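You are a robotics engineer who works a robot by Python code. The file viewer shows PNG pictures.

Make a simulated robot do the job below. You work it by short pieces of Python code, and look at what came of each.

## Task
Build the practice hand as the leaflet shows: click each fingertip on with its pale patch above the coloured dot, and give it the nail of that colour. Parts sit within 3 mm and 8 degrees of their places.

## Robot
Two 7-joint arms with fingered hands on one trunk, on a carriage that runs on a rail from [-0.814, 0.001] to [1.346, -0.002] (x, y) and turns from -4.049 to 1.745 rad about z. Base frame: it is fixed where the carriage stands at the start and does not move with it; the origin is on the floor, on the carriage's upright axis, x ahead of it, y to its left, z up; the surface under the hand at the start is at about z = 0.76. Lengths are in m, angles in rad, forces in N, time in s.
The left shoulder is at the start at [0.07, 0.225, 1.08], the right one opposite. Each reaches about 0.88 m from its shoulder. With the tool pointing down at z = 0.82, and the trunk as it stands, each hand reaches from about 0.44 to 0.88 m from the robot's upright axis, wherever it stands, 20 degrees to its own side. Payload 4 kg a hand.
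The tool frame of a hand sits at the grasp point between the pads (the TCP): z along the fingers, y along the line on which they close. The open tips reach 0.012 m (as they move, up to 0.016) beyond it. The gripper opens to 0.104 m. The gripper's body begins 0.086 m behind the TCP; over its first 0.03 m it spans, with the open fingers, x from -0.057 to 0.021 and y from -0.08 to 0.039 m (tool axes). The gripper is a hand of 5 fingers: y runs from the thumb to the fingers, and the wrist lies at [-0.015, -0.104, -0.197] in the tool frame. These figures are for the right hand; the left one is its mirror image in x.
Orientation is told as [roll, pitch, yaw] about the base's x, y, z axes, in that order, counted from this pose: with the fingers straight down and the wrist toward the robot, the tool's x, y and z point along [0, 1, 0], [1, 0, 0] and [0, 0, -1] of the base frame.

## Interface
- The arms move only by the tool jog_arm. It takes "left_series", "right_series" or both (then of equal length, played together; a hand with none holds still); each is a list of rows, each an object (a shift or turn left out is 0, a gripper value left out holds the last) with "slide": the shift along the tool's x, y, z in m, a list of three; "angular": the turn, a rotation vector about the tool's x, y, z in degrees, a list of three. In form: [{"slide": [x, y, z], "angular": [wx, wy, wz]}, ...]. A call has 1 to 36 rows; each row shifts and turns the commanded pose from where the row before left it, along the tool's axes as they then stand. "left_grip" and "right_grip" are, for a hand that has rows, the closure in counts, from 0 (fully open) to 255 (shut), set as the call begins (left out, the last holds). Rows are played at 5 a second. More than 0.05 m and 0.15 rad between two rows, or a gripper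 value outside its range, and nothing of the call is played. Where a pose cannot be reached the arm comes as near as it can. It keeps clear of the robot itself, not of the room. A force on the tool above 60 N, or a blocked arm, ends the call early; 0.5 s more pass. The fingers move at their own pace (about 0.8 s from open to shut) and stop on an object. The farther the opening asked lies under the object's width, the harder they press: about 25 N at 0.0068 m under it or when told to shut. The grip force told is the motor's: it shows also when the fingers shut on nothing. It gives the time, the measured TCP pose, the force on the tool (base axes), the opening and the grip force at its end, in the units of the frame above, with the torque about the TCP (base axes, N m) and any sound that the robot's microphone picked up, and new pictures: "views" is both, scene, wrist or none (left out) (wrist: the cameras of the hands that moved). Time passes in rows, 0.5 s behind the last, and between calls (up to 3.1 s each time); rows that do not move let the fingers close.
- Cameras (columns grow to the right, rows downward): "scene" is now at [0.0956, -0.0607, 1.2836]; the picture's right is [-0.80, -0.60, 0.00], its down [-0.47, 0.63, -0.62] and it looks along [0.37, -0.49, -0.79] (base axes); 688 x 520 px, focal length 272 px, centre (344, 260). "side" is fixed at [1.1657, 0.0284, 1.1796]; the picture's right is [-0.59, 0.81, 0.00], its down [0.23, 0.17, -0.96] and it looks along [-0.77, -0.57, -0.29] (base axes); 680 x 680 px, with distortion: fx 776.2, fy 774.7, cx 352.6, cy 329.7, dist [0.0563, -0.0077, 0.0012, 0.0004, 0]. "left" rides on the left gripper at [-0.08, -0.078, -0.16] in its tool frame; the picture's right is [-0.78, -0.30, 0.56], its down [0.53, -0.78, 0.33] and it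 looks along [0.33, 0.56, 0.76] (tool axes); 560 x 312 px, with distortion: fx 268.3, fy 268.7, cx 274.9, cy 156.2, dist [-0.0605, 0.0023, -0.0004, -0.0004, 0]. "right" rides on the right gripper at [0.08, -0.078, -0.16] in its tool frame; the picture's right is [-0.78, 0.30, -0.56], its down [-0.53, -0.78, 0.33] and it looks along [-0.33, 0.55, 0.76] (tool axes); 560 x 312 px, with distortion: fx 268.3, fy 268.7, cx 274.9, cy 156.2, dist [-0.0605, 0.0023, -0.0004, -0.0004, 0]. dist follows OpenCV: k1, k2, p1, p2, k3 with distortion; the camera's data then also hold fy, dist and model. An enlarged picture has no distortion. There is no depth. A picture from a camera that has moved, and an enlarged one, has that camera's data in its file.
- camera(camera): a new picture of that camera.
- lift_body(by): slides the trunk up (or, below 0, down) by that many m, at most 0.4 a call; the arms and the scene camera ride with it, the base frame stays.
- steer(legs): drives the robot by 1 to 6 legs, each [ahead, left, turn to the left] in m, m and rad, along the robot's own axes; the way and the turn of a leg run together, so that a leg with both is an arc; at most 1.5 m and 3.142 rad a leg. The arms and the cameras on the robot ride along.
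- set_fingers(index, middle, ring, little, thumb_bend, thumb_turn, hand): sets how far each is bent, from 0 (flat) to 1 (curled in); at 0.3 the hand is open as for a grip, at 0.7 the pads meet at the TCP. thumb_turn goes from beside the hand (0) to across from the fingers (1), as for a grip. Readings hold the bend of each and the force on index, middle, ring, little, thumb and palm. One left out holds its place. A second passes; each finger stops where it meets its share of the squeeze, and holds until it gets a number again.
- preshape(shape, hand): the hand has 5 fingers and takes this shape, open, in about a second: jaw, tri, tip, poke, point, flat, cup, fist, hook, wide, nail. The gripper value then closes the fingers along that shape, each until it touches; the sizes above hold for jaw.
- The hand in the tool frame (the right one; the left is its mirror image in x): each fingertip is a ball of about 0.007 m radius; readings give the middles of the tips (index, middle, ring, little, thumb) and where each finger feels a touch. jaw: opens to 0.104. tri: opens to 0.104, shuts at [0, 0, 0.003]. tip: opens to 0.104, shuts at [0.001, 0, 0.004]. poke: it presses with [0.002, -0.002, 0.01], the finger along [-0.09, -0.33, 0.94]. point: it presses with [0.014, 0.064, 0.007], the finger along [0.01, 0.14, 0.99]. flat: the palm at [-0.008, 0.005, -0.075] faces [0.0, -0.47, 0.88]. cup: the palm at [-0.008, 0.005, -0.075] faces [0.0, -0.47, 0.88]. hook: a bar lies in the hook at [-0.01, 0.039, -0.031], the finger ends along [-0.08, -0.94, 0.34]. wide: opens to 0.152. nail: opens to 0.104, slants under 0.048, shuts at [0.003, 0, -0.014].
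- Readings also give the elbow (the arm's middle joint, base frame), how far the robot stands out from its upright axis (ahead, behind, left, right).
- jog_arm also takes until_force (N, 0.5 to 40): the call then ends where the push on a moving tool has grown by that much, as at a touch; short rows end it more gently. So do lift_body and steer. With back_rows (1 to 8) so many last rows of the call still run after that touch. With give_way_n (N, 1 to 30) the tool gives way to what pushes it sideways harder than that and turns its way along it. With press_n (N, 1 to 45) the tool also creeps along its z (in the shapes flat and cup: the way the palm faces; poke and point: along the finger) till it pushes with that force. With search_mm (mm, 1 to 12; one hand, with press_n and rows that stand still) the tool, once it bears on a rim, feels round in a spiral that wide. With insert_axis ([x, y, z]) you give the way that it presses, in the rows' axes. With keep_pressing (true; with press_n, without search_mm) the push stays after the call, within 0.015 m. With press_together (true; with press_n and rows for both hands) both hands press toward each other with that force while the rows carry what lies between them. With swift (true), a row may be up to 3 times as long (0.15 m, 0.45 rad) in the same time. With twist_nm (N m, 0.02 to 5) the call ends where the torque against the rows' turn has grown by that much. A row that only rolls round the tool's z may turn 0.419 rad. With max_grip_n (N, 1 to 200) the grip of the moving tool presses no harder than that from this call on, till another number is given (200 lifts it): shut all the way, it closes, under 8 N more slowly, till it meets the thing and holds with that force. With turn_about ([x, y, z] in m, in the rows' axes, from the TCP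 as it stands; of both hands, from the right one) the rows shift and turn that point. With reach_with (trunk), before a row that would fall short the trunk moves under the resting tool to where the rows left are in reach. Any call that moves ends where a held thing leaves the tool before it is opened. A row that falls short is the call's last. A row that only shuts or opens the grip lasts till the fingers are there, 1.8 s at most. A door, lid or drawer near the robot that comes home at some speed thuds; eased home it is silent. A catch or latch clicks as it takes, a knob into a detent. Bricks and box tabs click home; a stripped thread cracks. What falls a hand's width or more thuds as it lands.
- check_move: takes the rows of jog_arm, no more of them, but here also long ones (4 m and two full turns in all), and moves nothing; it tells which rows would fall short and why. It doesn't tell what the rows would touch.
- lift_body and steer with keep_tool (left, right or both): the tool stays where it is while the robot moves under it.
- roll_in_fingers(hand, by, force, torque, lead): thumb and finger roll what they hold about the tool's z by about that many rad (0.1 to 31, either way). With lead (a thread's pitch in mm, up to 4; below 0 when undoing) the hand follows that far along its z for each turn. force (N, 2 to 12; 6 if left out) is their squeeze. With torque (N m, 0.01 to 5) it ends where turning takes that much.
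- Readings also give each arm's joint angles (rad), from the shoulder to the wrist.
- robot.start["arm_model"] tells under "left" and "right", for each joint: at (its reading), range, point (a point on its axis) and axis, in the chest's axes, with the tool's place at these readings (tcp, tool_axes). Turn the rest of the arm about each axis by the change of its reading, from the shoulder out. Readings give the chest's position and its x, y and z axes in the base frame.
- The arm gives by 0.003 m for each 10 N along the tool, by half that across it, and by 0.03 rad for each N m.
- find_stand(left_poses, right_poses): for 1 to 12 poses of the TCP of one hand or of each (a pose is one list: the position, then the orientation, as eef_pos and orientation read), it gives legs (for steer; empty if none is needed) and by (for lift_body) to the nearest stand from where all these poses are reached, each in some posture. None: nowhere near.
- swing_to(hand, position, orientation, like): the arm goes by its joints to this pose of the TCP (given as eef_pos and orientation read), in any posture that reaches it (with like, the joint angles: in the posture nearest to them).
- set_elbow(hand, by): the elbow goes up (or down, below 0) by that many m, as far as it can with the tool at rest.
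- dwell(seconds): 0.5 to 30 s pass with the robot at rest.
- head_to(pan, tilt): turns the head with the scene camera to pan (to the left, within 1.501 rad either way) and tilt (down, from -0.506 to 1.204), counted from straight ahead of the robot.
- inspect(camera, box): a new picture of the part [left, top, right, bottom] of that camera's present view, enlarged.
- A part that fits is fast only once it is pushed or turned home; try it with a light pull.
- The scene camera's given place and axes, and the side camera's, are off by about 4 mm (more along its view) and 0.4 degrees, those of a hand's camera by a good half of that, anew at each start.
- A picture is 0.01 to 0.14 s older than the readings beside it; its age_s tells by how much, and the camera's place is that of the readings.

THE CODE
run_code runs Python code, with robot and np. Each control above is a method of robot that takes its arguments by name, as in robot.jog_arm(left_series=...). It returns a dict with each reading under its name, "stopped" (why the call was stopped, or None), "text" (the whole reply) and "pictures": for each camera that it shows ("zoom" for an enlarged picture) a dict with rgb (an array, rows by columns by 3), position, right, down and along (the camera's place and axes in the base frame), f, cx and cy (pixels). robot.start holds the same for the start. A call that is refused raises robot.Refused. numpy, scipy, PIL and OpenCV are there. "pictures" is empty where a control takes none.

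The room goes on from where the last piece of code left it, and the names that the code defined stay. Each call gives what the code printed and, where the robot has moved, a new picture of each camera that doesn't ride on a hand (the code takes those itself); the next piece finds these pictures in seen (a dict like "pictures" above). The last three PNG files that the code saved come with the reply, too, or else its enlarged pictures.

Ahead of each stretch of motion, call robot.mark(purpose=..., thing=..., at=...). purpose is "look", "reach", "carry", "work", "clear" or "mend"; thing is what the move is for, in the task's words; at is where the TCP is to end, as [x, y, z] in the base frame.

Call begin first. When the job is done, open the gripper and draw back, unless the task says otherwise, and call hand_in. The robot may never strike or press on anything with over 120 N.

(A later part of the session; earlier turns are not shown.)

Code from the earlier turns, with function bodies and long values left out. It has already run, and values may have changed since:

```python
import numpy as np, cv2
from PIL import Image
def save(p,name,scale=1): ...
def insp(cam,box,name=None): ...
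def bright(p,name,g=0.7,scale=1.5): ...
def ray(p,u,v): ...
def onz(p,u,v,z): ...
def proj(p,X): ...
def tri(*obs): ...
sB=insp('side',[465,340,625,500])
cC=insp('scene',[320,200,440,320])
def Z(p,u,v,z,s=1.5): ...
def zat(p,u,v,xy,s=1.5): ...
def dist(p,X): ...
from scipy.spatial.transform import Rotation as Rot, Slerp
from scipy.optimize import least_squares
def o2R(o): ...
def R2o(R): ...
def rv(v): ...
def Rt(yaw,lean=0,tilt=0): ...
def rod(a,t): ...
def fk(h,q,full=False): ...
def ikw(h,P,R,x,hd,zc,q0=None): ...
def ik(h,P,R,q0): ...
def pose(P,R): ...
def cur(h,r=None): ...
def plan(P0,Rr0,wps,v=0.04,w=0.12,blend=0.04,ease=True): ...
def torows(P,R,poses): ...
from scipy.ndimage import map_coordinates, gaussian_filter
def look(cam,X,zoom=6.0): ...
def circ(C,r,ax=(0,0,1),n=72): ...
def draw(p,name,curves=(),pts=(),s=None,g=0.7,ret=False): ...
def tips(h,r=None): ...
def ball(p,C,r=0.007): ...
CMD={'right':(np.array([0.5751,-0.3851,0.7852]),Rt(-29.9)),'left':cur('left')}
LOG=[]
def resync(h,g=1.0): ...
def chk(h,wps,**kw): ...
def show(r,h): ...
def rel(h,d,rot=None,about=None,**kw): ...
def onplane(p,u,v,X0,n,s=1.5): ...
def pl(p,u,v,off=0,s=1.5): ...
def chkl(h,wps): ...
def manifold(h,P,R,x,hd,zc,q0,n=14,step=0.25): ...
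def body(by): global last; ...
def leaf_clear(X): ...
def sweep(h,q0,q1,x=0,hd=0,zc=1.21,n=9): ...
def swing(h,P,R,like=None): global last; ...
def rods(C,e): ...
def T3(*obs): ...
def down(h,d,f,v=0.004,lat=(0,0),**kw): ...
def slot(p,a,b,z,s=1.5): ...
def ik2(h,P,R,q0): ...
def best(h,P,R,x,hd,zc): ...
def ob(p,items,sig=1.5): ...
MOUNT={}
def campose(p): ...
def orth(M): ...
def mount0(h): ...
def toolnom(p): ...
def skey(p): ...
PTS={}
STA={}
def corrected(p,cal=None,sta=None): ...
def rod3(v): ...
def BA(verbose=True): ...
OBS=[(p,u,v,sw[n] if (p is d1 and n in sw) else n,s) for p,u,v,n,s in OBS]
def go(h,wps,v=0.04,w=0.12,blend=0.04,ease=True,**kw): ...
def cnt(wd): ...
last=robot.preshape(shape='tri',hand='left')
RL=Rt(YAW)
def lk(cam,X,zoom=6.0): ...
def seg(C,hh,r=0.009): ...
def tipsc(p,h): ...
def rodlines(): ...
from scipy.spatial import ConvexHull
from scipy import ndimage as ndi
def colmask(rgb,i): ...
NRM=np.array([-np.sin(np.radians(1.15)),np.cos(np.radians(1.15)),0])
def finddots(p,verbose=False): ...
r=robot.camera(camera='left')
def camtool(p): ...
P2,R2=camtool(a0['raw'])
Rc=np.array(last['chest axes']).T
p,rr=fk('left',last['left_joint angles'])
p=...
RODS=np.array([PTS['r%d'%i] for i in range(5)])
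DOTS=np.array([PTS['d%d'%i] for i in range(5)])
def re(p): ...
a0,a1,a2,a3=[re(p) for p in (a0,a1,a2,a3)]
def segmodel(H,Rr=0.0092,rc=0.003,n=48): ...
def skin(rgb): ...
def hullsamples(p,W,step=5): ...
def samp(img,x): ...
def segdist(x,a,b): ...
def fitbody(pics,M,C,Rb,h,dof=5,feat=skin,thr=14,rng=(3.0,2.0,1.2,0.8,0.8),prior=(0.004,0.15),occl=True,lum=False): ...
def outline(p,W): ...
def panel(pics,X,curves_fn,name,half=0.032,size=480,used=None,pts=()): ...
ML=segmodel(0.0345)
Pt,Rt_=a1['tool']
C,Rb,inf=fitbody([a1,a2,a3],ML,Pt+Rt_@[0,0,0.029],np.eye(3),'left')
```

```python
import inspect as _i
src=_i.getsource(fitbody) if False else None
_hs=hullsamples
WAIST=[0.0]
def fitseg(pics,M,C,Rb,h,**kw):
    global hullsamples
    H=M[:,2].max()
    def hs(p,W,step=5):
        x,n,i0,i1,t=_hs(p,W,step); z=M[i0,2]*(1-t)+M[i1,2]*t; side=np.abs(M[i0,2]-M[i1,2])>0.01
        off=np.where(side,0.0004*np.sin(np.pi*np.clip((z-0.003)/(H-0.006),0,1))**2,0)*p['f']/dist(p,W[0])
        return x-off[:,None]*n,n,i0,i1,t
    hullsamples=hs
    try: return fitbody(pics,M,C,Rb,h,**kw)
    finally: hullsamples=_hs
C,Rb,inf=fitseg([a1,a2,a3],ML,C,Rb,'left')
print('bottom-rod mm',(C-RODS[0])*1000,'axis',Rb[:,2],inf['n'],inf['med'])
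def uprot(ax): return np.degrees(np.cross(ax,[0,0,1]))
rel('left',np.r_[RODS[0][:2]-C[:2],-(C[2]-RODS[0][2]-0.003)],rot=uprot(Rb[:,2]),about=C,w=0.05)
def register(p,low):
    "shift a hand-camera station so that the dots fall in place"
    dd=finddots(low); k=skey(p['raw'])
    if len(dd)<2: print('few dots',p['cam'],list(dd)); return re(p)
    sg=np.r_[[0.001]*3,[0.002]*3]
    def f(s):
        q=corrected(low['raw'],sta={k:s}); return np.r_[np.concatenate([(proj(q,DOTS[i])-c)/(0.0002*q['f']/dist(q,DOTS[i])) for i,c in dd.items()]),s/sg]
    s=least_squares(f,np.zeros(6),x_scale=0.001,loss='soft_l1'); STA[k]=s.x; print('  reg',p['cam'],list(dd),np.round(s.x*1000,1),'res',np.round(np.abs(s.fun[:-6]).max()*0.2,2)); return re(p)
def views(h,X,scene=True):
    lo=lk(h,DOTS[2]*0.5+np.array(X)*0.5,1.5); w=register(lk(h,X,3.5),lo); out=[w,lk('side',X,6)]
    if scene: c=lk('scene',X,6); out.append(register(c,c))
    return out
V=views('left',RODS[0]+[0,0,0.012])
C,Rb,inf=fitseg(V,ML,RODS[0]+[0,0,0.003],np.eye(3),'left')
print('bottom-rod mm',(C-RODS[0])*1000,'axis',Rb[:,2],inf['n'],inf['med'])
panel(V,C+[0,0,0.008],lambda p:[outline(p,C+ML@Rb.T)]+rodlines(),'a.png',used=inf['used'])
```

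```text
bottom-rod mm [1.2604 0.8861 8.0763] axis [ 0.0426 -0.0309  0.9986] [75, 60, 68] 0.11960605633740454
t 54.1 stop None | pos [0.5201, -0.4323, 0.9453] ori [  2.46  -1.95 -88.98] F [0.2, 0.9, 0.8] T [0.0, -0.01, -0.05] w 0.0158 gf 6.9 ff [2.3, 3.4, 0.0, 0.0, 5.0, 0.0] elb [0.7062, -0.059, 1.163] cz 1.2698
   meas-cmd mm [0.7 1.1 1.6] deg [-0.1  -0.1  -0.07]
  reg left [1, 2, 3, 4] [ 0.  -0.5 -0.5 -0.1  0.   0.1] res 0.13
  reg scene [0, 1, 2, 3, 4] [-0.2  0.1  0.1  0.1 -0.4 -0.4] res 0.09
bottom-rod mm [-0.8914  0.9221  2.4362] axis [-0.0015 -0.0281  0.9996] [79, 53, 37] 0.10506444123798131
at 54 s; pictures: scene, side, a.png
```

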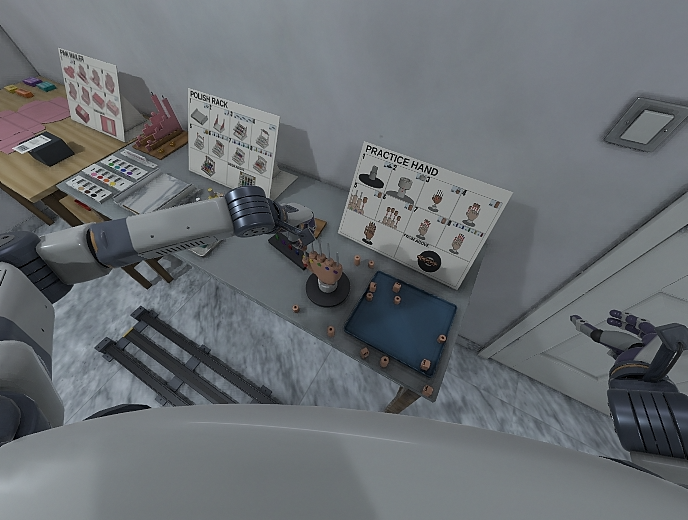

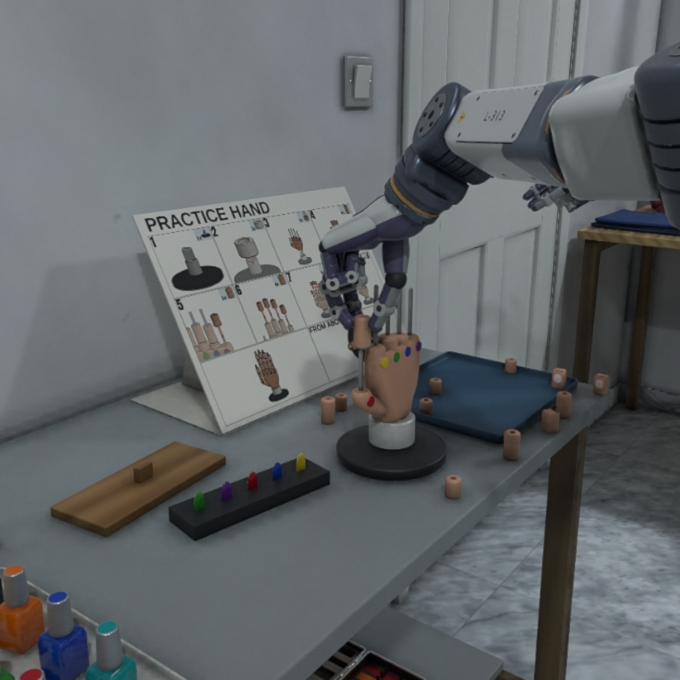

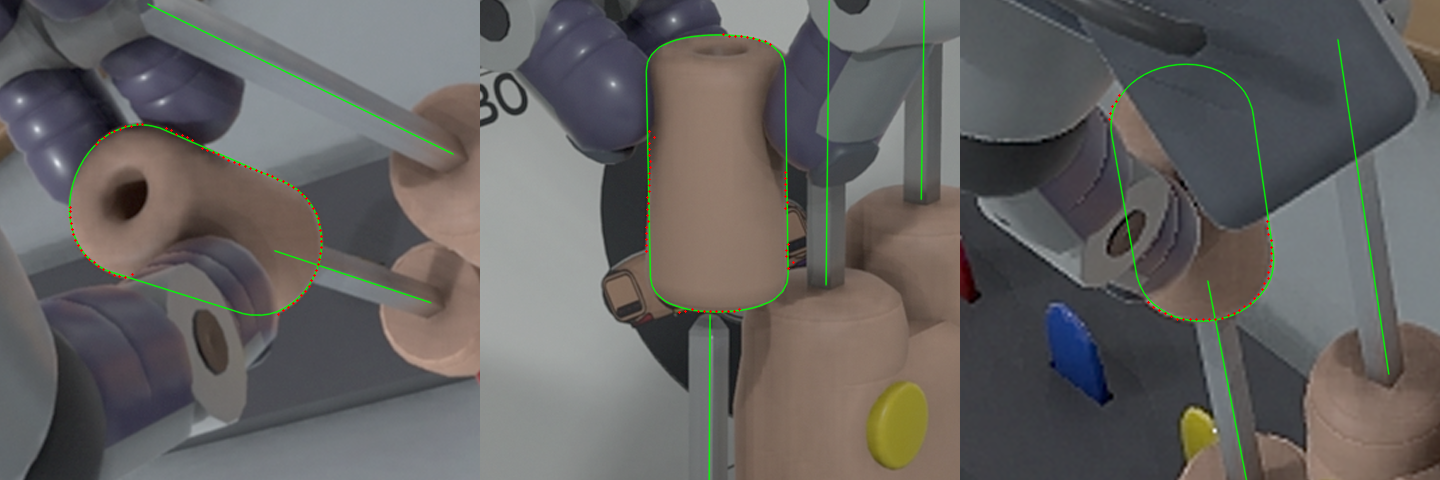

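```python
def insert(h,lat,depth,f,v=0.004,first=0.0005,rot=None,about=None,**kw):
    P,R=CMD[h]; P1=P+[lat[0],lat[1],-first]; R1=R
    if rot is not None:
        Q=rv(np.radians(rot)); R1=Q@R; P1=P1+(np.array(about)-P)-Q@(np.array(about)-P)
    P2=P1-[0,0,depth-first]; n=int(np.ceil((depth-first)/v))
    poses=[(P1,R1),(P1,R1)]+[(P1+(P2-P1)*(k+1)/n,R1) for k in range(n)]
    global last
    z0=cur(h)[0][2]
    last=robot.jog_arm(**{h+'_series':torows(P,R,poses)},until_force=f,**kw); show(last,h)
    if last['stopped']: CMD[h]=(np.r_[P1[:2],P[2]-(z0-cur(h)[0][2])],R1)
    else: CMD[h]=(P2,R1)
    print('   went down %.1f mm of %.1f'%((z0-cur(h)[0][2])*1000,depth*1000)); return last
insert('left',(0.0008,-0.0008),0.034,3.0,rot=[-0.8,0,0],about=C)
a2=lk('side',RODS[0]+[0,0,-0.005],6); draw(a2,'b.png',rodlines())
```

```text
t 56.7 stop None | pos [0.5193, -0.4319, 0.9107] ori [  2.35  -2.52 -88.92] F [-0.6, 0.5, 0.8] T [0.0, -0.02, -0.02] w 0.0136 gf 7.9 ff [2.5, 4.1, 0.1, 0.1, 6.1, 0.0] elb [0.7019, -0.053, 1.1442] cz 1.2698
   went down 34.6 mm of 34.0
at 57 s; pictures: scene, side, b.png
```

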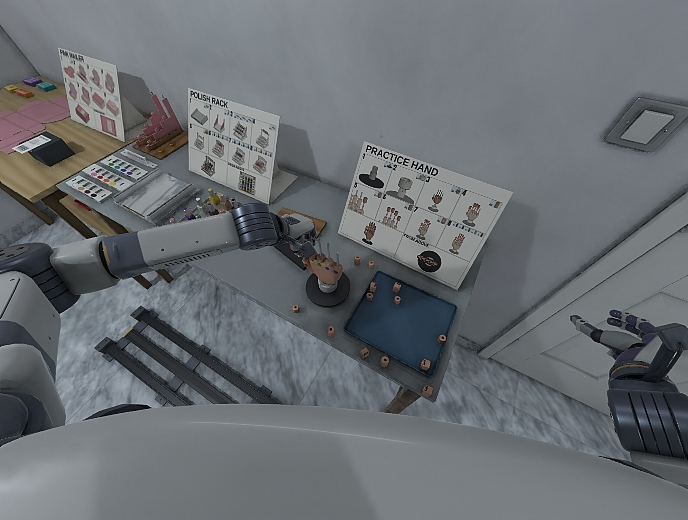

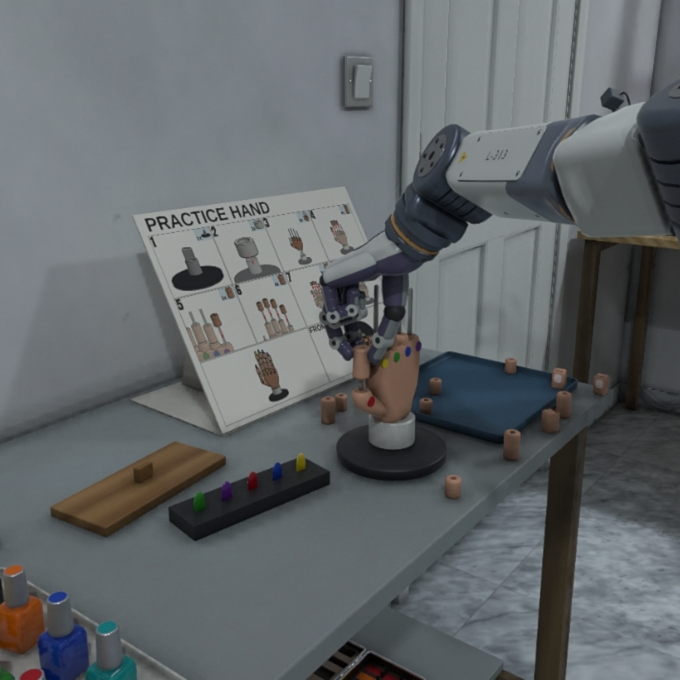

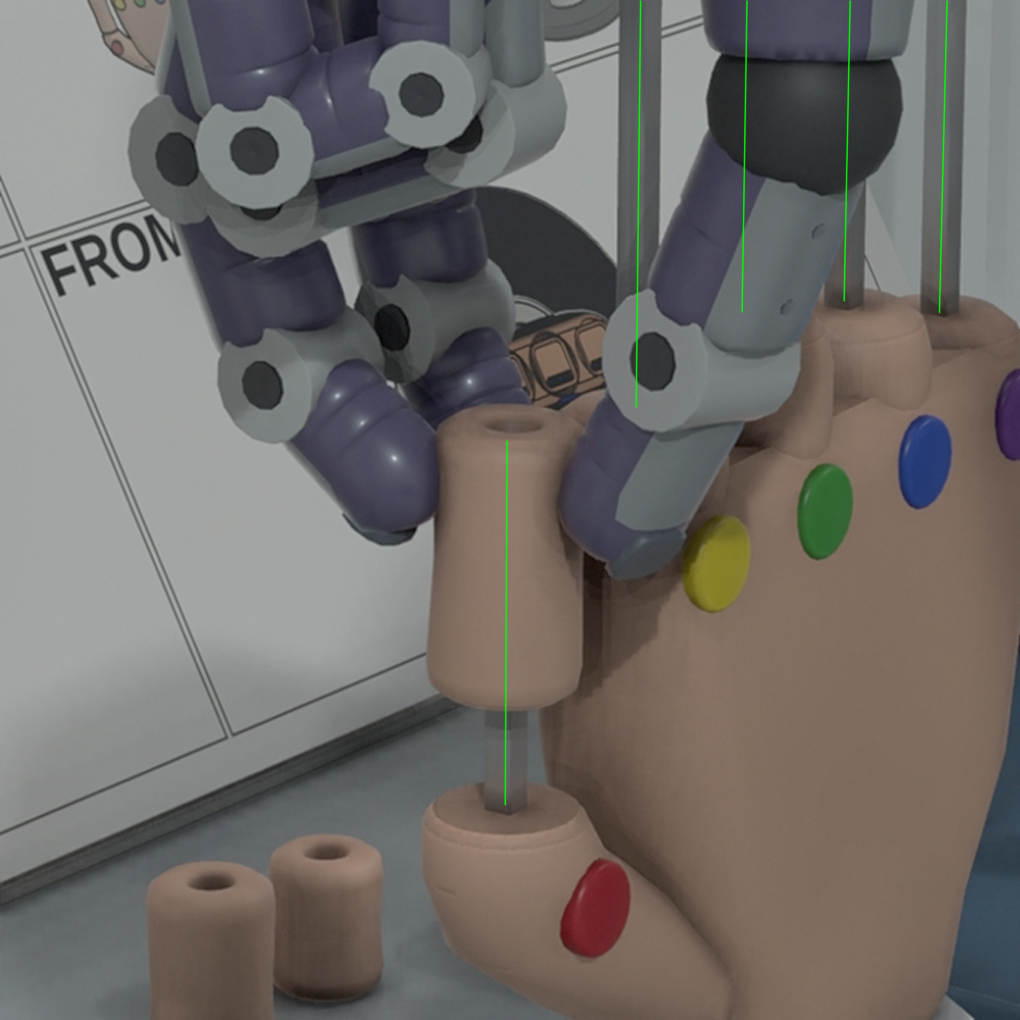

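```python
def f3(X): return [float(x) for x in X]
def resync2(h,P,R,g):
    Pc,Rc=CMD[h]; CMD[h]=(Pc+g*(P-Pc),rv(g*Rot.from_matrix(R@Rc.T).as_rotvec())@Rc)
robot.mark(purpose='clear',thing='long finger segment',at=[0.526,-0.433,0.955])
go('left',[],grip=cnt(0.036),still=1,quiet=True)
X=PTS['long3']; print(X); ZT=X[2]-0.0345
robot.mark(purpose='reach',thing='long finger segment',at=f3(X-[0,0,0.006]))
P,R=CMD['left']
go('left',[(P+[0.004,0,0.048],RL),(np.array([0.525,-0.345,0.96]),RL),(X+[0.02,0,0.08],RL),(X+[0,0.002,0.018],RL)],v=0.04,blend=0.03)
def hoverfit(h,X,M,name='a.png',Rb=np.eye(3),dof=5,fit=None):
    H=M[:,2].max(); w=lk(h,X-[0,0,H/2],3.5); C0=X-[0,0,H]
    C,Rb2,inf=(fit or fitseg)([w],M,C0,Rb,h,prior=(0.004,0.002),dof=dof)
    o=w['position']; C=o+(C-o)*(C0[2]-o[2])/(C[2]-o[2])
    print('  seen minus known mm',np.round((C-C0)*1000,1),inf['n'],round(inf['med'],2),'tool',w['tool'][0])
    panel([w],C+[0,0,H/2],lambda p:[outline(p,C+M@Rb2.T)],name,used=inf['used'],size=360); return C,w
C,w=hoverfit('left',X,ML)
a2=lk('side',RODS[0]+[0,0,-0.005],6); draw(a2,'b.png',rodlines())
```

```text
[ 0.3769 -0.3192  0.793 ]
t 60.9 stop None | pos [0.3777, -0.3146, 0.8099] ori [  0.4   -0.06 -88.81] F [-0.3, 0.1, 0.8] T [-0.02, 0.01, 0.0] w 0.0362 gf 0.0 ff [0.0, 0.0, 0.1, 0.1, 0.0, 0.1] elb [0.6583, -0.0389, 1.0618] cz 1.27
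   meas-cmd mm [ 0.8  2.6 -1.1] deg [-0.05 -0.4   0.04]
  seen minus known mm [ 1.1 -0.1  0. ] [114] 0.06 tool [ 0.3774 -0.3154  0.8107]
at 61 s; pictures: scene, side, a.png, b.png
```

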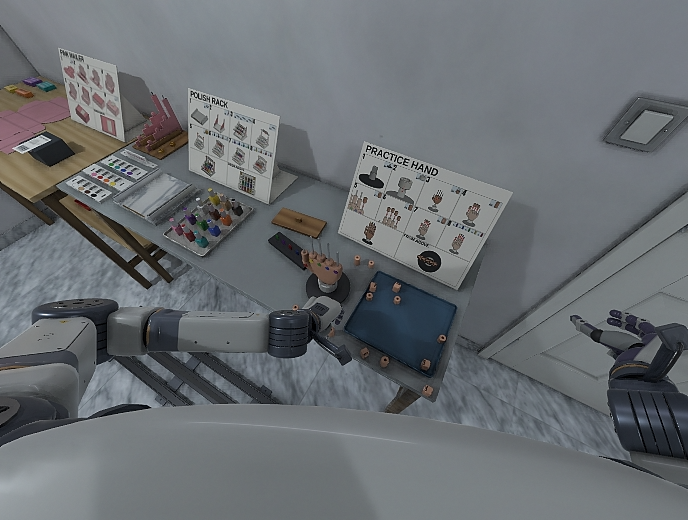

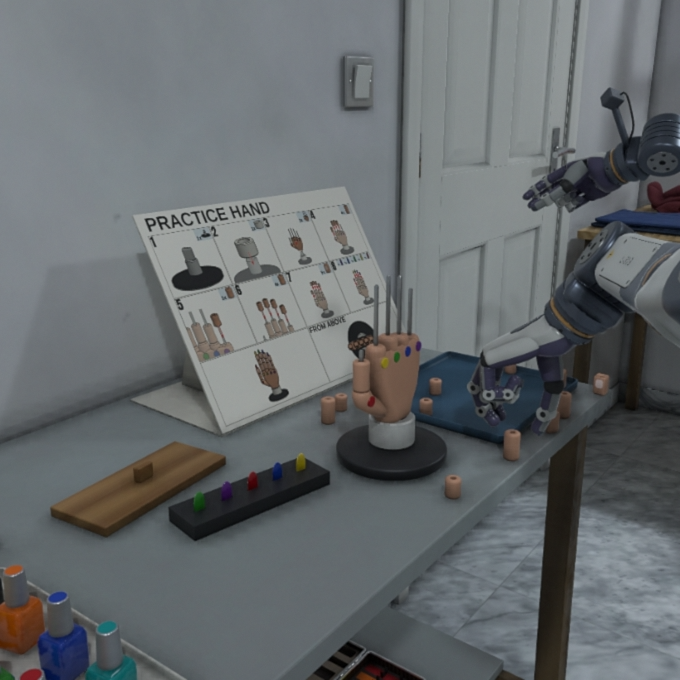

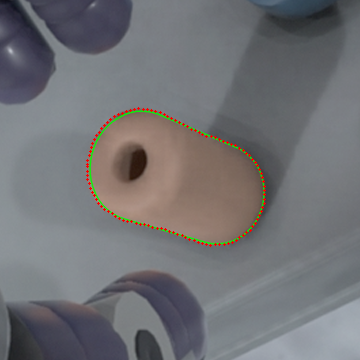

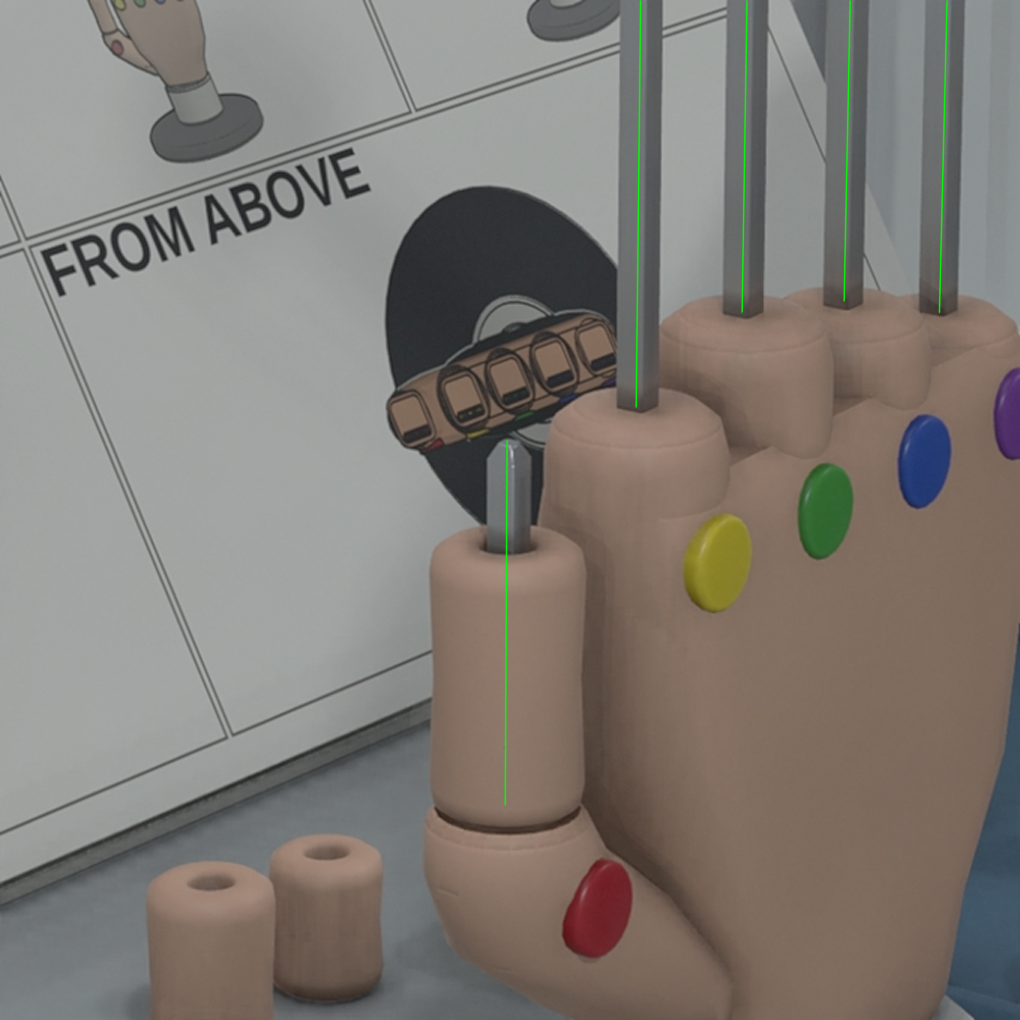

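```python
def grasp(h,C,w,zt,offy=0.002,grip=238,force=10,offx=0.0):
    Pt,Rt_=w['tool']; resync2(h,Pt,Rt_,0.6); R=CMD[h][1]
    tgt=np.r_[C[:2],zt]-Rt_[:,1]*offy*np.array([1,1,0])-Rt_[:,0]*offx*np.array([1,1,0]); d=tgt-Pt
    P=CMD[h][0]; go(h,[(P+d*[1,1,0.35],R),(P+d,R)],v=0.012,blend=0.004,gain=0,quiet=True)
    go(h,[],grip=grip,still=1,max_grip_n=force); print('  touch',last.get(h+'_touch'))
def measure(h,i,M,guess,name='a.png',fit=None,Rb=np.eye(3),dof=5,top=None,**kw):
    H=M[:,2].max(); top=RODS[i] if top is None else top
    V=views(h,top+[0,0,0.012]); Pt,Rt_=V[0]['tool']; resync2(h,Pt,Rt_,0.6)
    C,Rb,inf=(fit or fitseg)(V,M,Pt+Rt_@np.array(guess),Rb,h,dof=dof,**kw)
    print('  foot-rod mm',np.round((C-top)*1000,2),'rot deg',np.round(np.degrees(Rot.from_matrix(Rb).as_rotvec()),1),inf['n'],round(inf['med'],2),'in tool',np.round(Rt_.T@(C-Pt)*1000,1),'sd',np.round(inf['sd']*1000,1))
    panel(V,C+[0,0,0.008],lambda p:[outline(p,C+M@Rb.T)]+rodlines(),name,used=inf['used'])
    return C,Rb,inf,V
grasp('left',C,w,X[2]-0.0055)
P,R=CMD['left']; T=RODS[1]+[0,0.001,0.029+0.006]
robot.mark(purpose='carry',thing='long finger segment',at=f3(RODS[1]+[0,0,-0.04]))
go('left',[(P+[0,0,0.07],RL),(np.array([0.48,-0.345,1.035]),RL),(T+[0,0,0.018],RL),(T,RL)],v=0.04,blend=0.04)
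C,Rb,inf,V=measure('left',1,ML,[0,0.001,0.029])
```

```text
t 63.0 stop None | pos [0.3776, -0.318, 0.7881] ori [  0.4   -0.06 -88.81] F [0.07, 0.12, 0.11] T [0.01, -0.04, -0.03] w 0.0151 gf 7.6 ff [3.3, 3.6, 0.0, 0.0, 6.4, 0.0] elb [0.6493, -0.039, 1.056] cz 1.2693
   meas-cmd mm [-0.2 -0.3  0.5] deg [ 0.02 -0.09 -0.  ]
  touch [[-0.0047, 0.0088, 0.0028], [0.0045, 0.0097, 0.0032], None, None, [0.0, -0.0072, 0.0025]]
t 65.9 stop None | pos [0.4951, -0.4342, 1.014] ori [ -0.23  -0.06 -88.87] F [-0.5, 0.9, 0.1] T [-0.01, 0.0, 0.02] w 0.0117 gf 7.4 ff [3.8, 3.3, 0.1, 0.0, 7.3, 0.0] elb [0.709, -0.079, 1.1784] cz 1.2695
   meas-cmd mm [ 1.3 -0.3  1.6] deg [-0.06  0.23 -0.02]
  reg left [1, 2] [ 0.1 -0.9 -0.2 -0.4 -0.  -0.1] res 0.22
  reg scene [0, 1, 2, 3, 4] [ 0.2  0.3 -0.3  0.4 -1.3 -2.5] res 0.26
  foot-rod mm [ 0.66 -0.22  8.93] rot deg [ 3.   0.9 -0. ] [67, 72, 19] 0.09 in tool [-0.6 -0.3 27.5] sd [0.1 0.1 0.1 8.2 7.5 0. ]
at 66 s; pictures: scene, side, a.png
```

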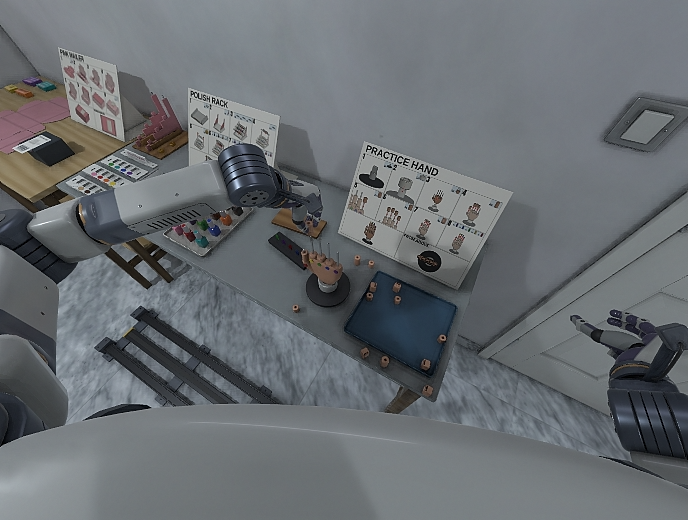

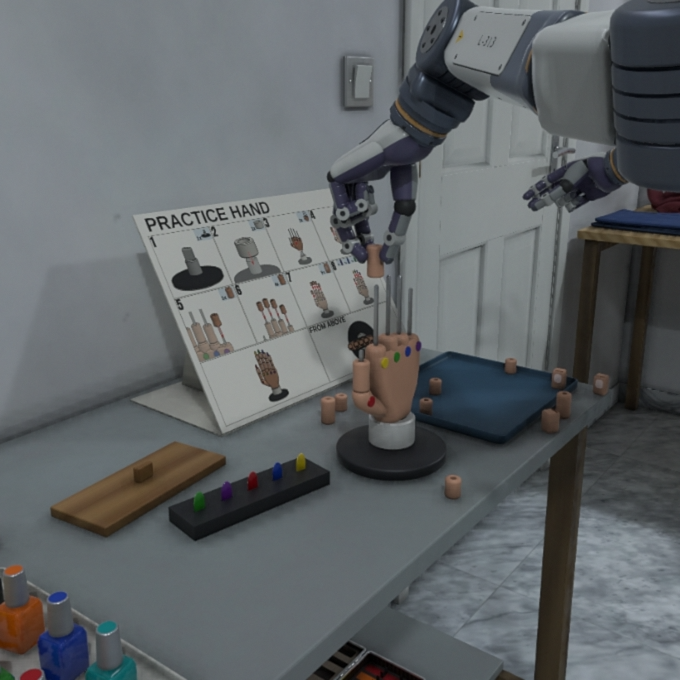

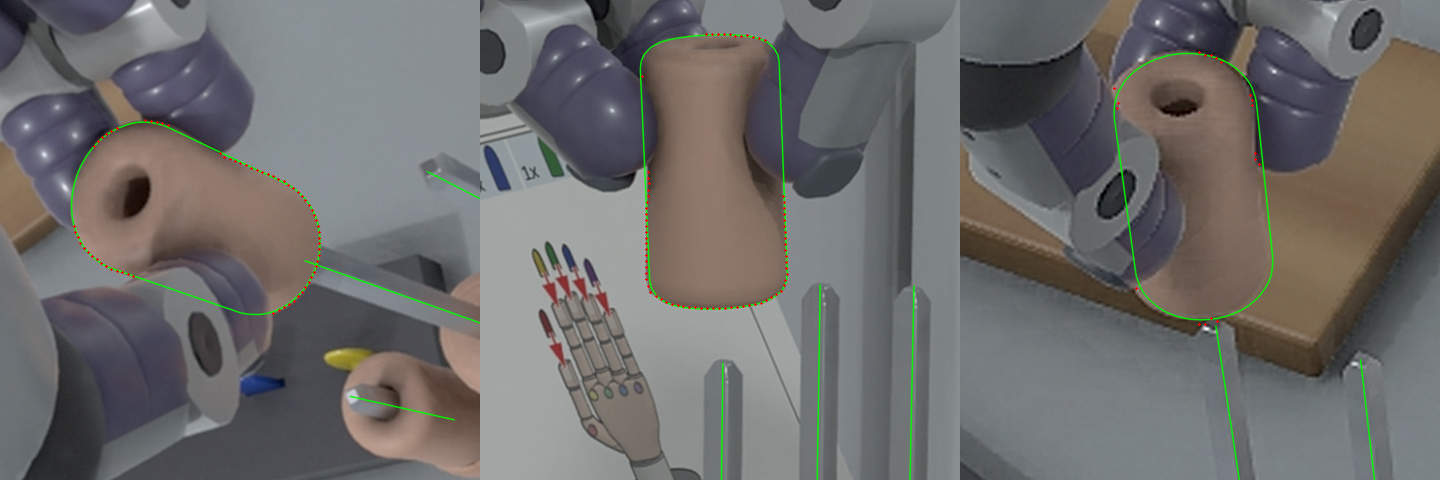

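```python
def thread(h,i,C,Rb,depth,f=3.0,extra=(0,0),v=0.005):
    gap=C[2]-RODS[i][2]
    return insert(h,RODS[i][:2]-C[:2]+np.array(extra),gap+depth,f,v=v,first=max(0.0005,gap-0.004),rot=uprot(Rb[:,2]),about=C)
thread('left',1,C,Rb,0.068,extra=(0.0002,0.0002))
a2=lk('side',RODS[1]+[0,0,-0.035],6); draw(a2,'b.png',rodlines())
```

```text
t 69.7 stop None | pos [0.4941, -0.4324, 0.9372] ori [  0.52  -3.09 -88.81] F [-0.2, 0.0, 0.5] T [0.03, -0.01, -0.02] w 0.012 gf 6.9 ff [3.9, 3.9, 0.0, 0.1, 5.5, 0.1] elb [0.6982, -0.0647, 1.1402] cz 1.2695
   went down 76.8 mm of 76.9
at 70 s; pictures: scene, side, b.png
```

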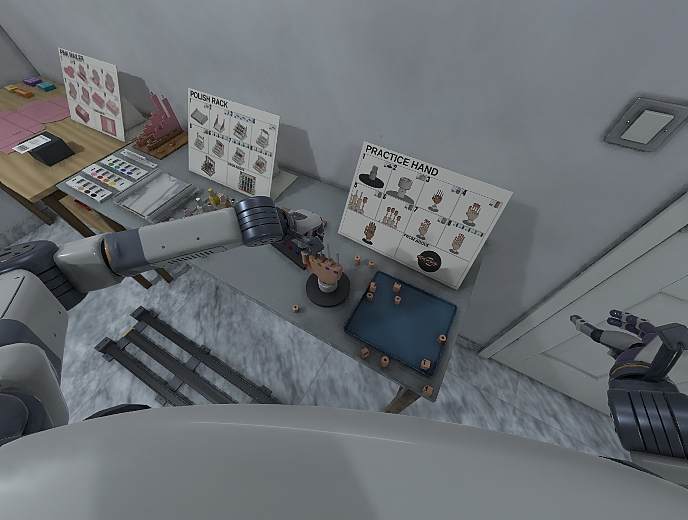

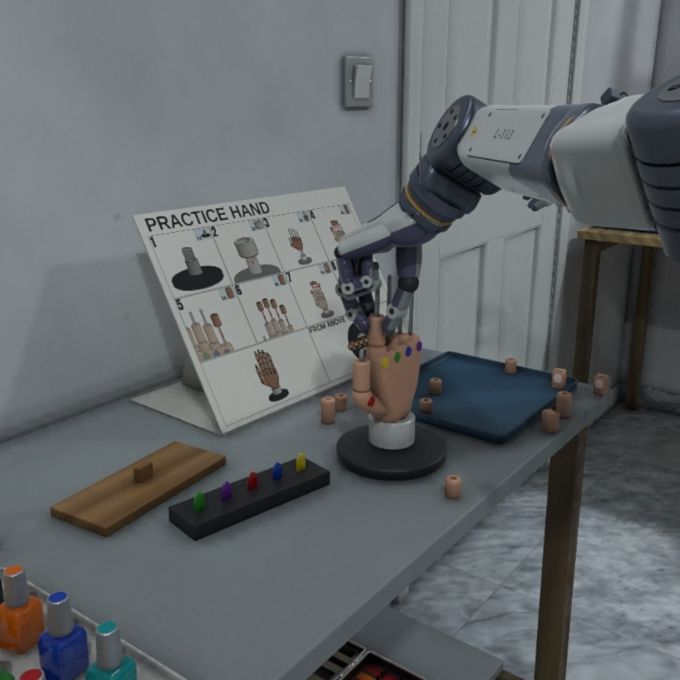

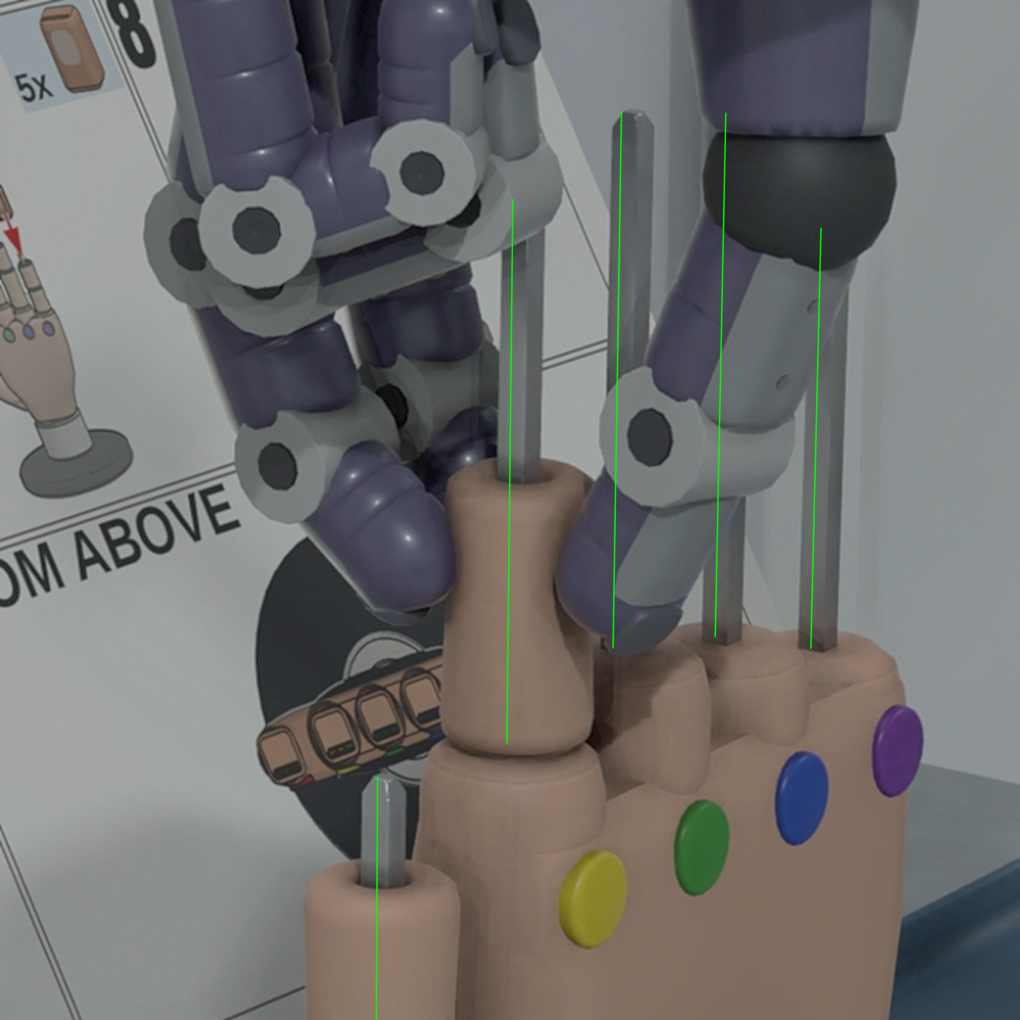

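```python
EX=np.array([np.cos(np.radians(1.15)),np.sin(np.radians(1.15)),0])
def rodoffset(V,i,span,verbose=True):
    "sideways place of rod i, from its two edges between span[0] and span[1] below its top"
    A=[];b=[]
    for p in V:
        a0_,a1_=span[p['cam']] if isinstance(span,dict) else span
        if a1_<=a0_: continue
        X0=RODS[i]-[0,0,a0_];X1=RODS[i]-[0,0,a1_]; u0,u1=proj(p,X0),proj(p,X1); d=(u1-u0)/np.linalg.norm(u1-u0); n=np.array([d[1],-d[0]])
        Xm=(X0+X1)/2; sc=p['f']/dist(p,Xm); J=np.array([(proj(p,Xm+e*1e-4)-proj(p,Xm))@n/1e-4 for e in np.eye(3)[:2]])
        wd=0.004*(abs(J@EX[:2])+abs(J@NRM[:2]))
        ss=np.arange(-0.006*sc,0.006*sc,0.25); x=u0+np.linspace(0,1,25)[:,None]*(u1-u0)
        g=0
        for ch in range(3):
            pr=samp(gaussian_filter(p['rgb'][...,ch].astype(float),0.8),x[:,None]+ss[None,:,None]*n); g=g+np.median(np.abs(np.gradient(pr,axis=1)),0)
        cs=np.arange(-0.0022*sc,0.0022*sc,0.25); sco=np.sqrt(np.interp(cs-wd/2,ss,g)*np.interp(cs+wd/2,ss,g)); c=cs[np.argmax(sco)]; q=sco.max()/np.median(sco)
        if verbose: print('   rod',i,p['cam'],'off mm %.2f q %.1f'%(c/sc*1000,q))
        if q>2.0: wt=0.5 if p['cam']=='scene' else 1; A.append(J/sc*wt); b.append(c/sc*wt)
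    A+= [np.array([0.15,0]),np.array([0,0.15])]; b+=[0,0]
    return np.r_[np.linalg.lstsq(np.array(A),np.array(b),rcond=None)[0],0]
print(rodoffset(V,1,{'left':(0.010,0.03),'side':(0.004,0.02),'scene':(0.004,0.03)}))
def leave(h,wd=0.036):
    go(h,[],grip=cnt(wd),still=1,quiet=True)
robot.mark(purpose='clear',thing='long finger segment',at=[0.494,-0.433,1.01])
leave('left')
X=PTS['long4']; print(X)
robot.mark(purpose='reach',thing='long finger segment',at=f3(X-[0,0,0.006]))
P,R=CMD['left']
go('left',[(np.r_[P[:2],1.018],RL),(np.array([0.44,-0.33,1.025]),RL),(X+[0.02,0,0.09],RL),(X+[0,0.002,0.018],RL)],v=0.045,blend=0.025)
C,w=hoverfit('left',X,ML)
```

```text
rod 1 left off mm 0.04 q 16.3
   rod 1 side off mm 0.14 q 23.8
   rod 1 scene off mm -0.37 q 6.6
[-0.0001  0.0001  0.    ]
[ 0.222  -0.3181  0.7934]
t 74.4 stop None | pos [0.2218, -0.3133, 0.8107] ori [ -0.06   0.17 -88.92] F [0.2, -0.4, 0.2] T [0.03, 0.01, -0.01] w 0.0356 gf 0.0 ff [0.0, 0.0, 0.0, 0.0, 0.1, 0.0] elb [0.5483, -0.141, 1.0188] cz 1.2699
   meas-cmd mm [-0.2  2.8 -0.7] deg [ 0.17  0.06 -0.07]
  seen minus known mm [1.3 0.4 0. ] [110] 0.08 tool [ 0.2215 -0.3136  0.8108]
at 74 s; pictures: scene, side, a.png
```

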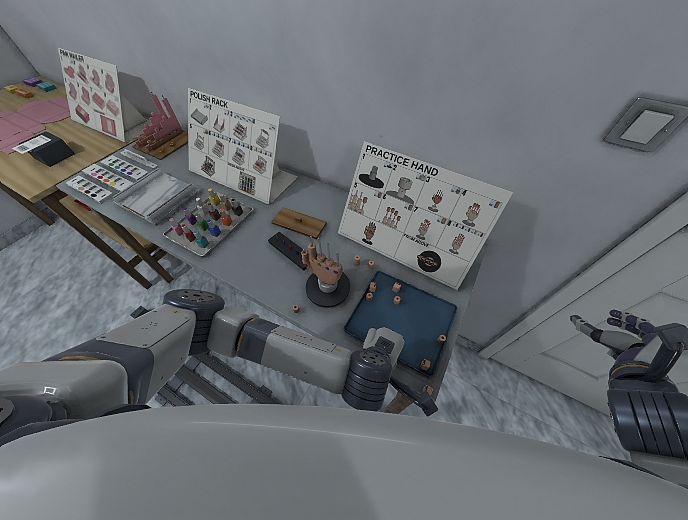

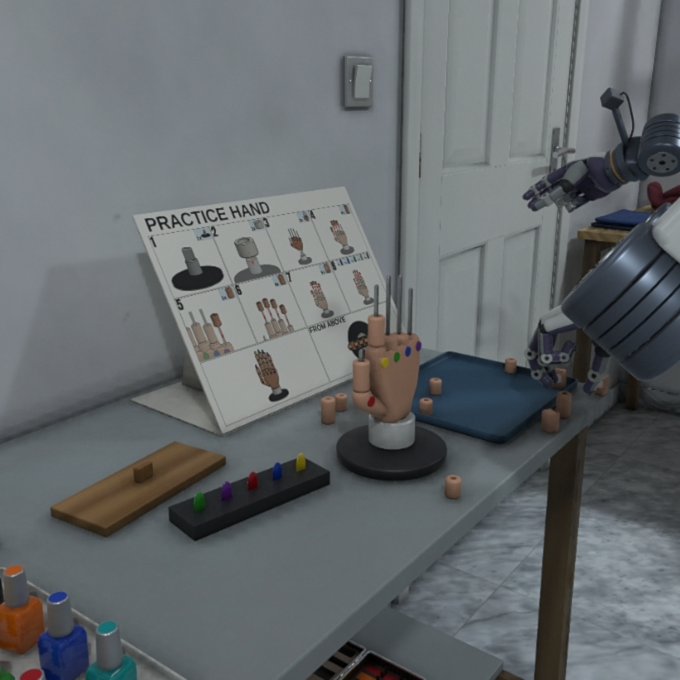

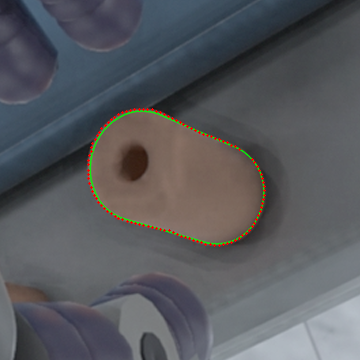

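```python
print('rim',tri((corrected(sB),232/1.5,610/1.5),(corrected(cC),190/1.5,427/1.5)))
RC=rv(np.radians([-2.7,0,0]))@RL
_measure=measure
def measure(h,i,M,guess,span=None,**kw):
    C,Rb,inf,V=_measure(h,i,M,guess,**kw)
    off=rodoffset(V,i,span or {'left':(0.010,0.028),'right':(0.010,0.028),'side':(0.004,0.02),'scene':(0.006,0.028)}); print('  rod shift mm',np.round(off*1000,2))
    return C-off,Rb,inf,V
grasp('left',C,w,X[2]-0.004)
P,R=CMD['left']; T=RODS[2]+[0,0.002,0.030+0.004]
robot.mark(purpose='carry',thing='long finger segment',at=f3(RODS[2]+[0,0,-0.035]))
go('left',[(P+[0,0,0.07],RL),(np.array([0.42,-0.335,1.04]),RC),(T+[0,0,0.018],RC),(T,RC)],v=0.045,blend=0.04)
C,Rb,inf,V=measure('left',2,ML,[0,0.0,0.030])
```

```text
rim (array([ 0.3509, -0.3451,  0.7717]), [np.float64(0.0006557595555871448), np.float64(0.0006557595555870342)])
t 76.8 stop None | pos [0.2222, -0.3156, 0.7903] ori [ -0.06   0.17 -88.81] F [-0.15, 0.14, 0.11] T [-0.04, 0.02, 0.02] w 0.0115 gf 7.4 ff [2.9, 2.8, 0.1, 0.1, 5.3, 0.0] elb [0.5471, -0.1346, 1.0126] cz 1.2698
   meas-cmd mm [-1.2  0.9  0.7] deg [0.11 0.03 0.06]
  touch [[-0.0053, 0.0083, 0.0046], [0.0046, 0.0077, 0.0038], None, None, [0.0004, -0.0079, 0.0029]]
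t 79.8 stop None | pos [0.4696, -0.4357, 1.0174] ori [ -0.23  -2.75 -88.87] F [0.2, 0.4, -0.1] T [0.02, 0.01, -0.01] w 0.0117 gf 6.4 ff [4.2, 3.6, 0.1, 0.1, 6.1, 0.0] elb [0.6987, -0.0855, 1.1705] cz 1.27
   meas-cmd mm [-0.6 -2.5 -0.3] deg [-0.05  0.17 -0.03]
  reg left [1, 2, 4] [ 1.3 -0.4 -0.6 -0.2 -0.3 -0.8] res 0.39
  reg scene [0, 1, 2, 3, 4] [ 0.   0.3 -0.1  0.3 -1.1 -1.4] res 0.2
  foot-rod mm [ 1.94 -0.6   3.85] rot deg [-0.3 -0.6 -0. ] [55, 76, 50] 0.13 in tool [ 1.1 -1.2 29. ] sd [ 0.1  0.2  0.1 10.8  9.3  0. ]
   rod 2 left off mm 0.37 q 9.7
   rod 2 side off mm 0.07 q 16.3
   rod 2 scene off mm 0.10 q 12.6
  rod shift mm [-0.3  -0.13  0.  ]
at 80 s; pictures: scene, side, a.png
```

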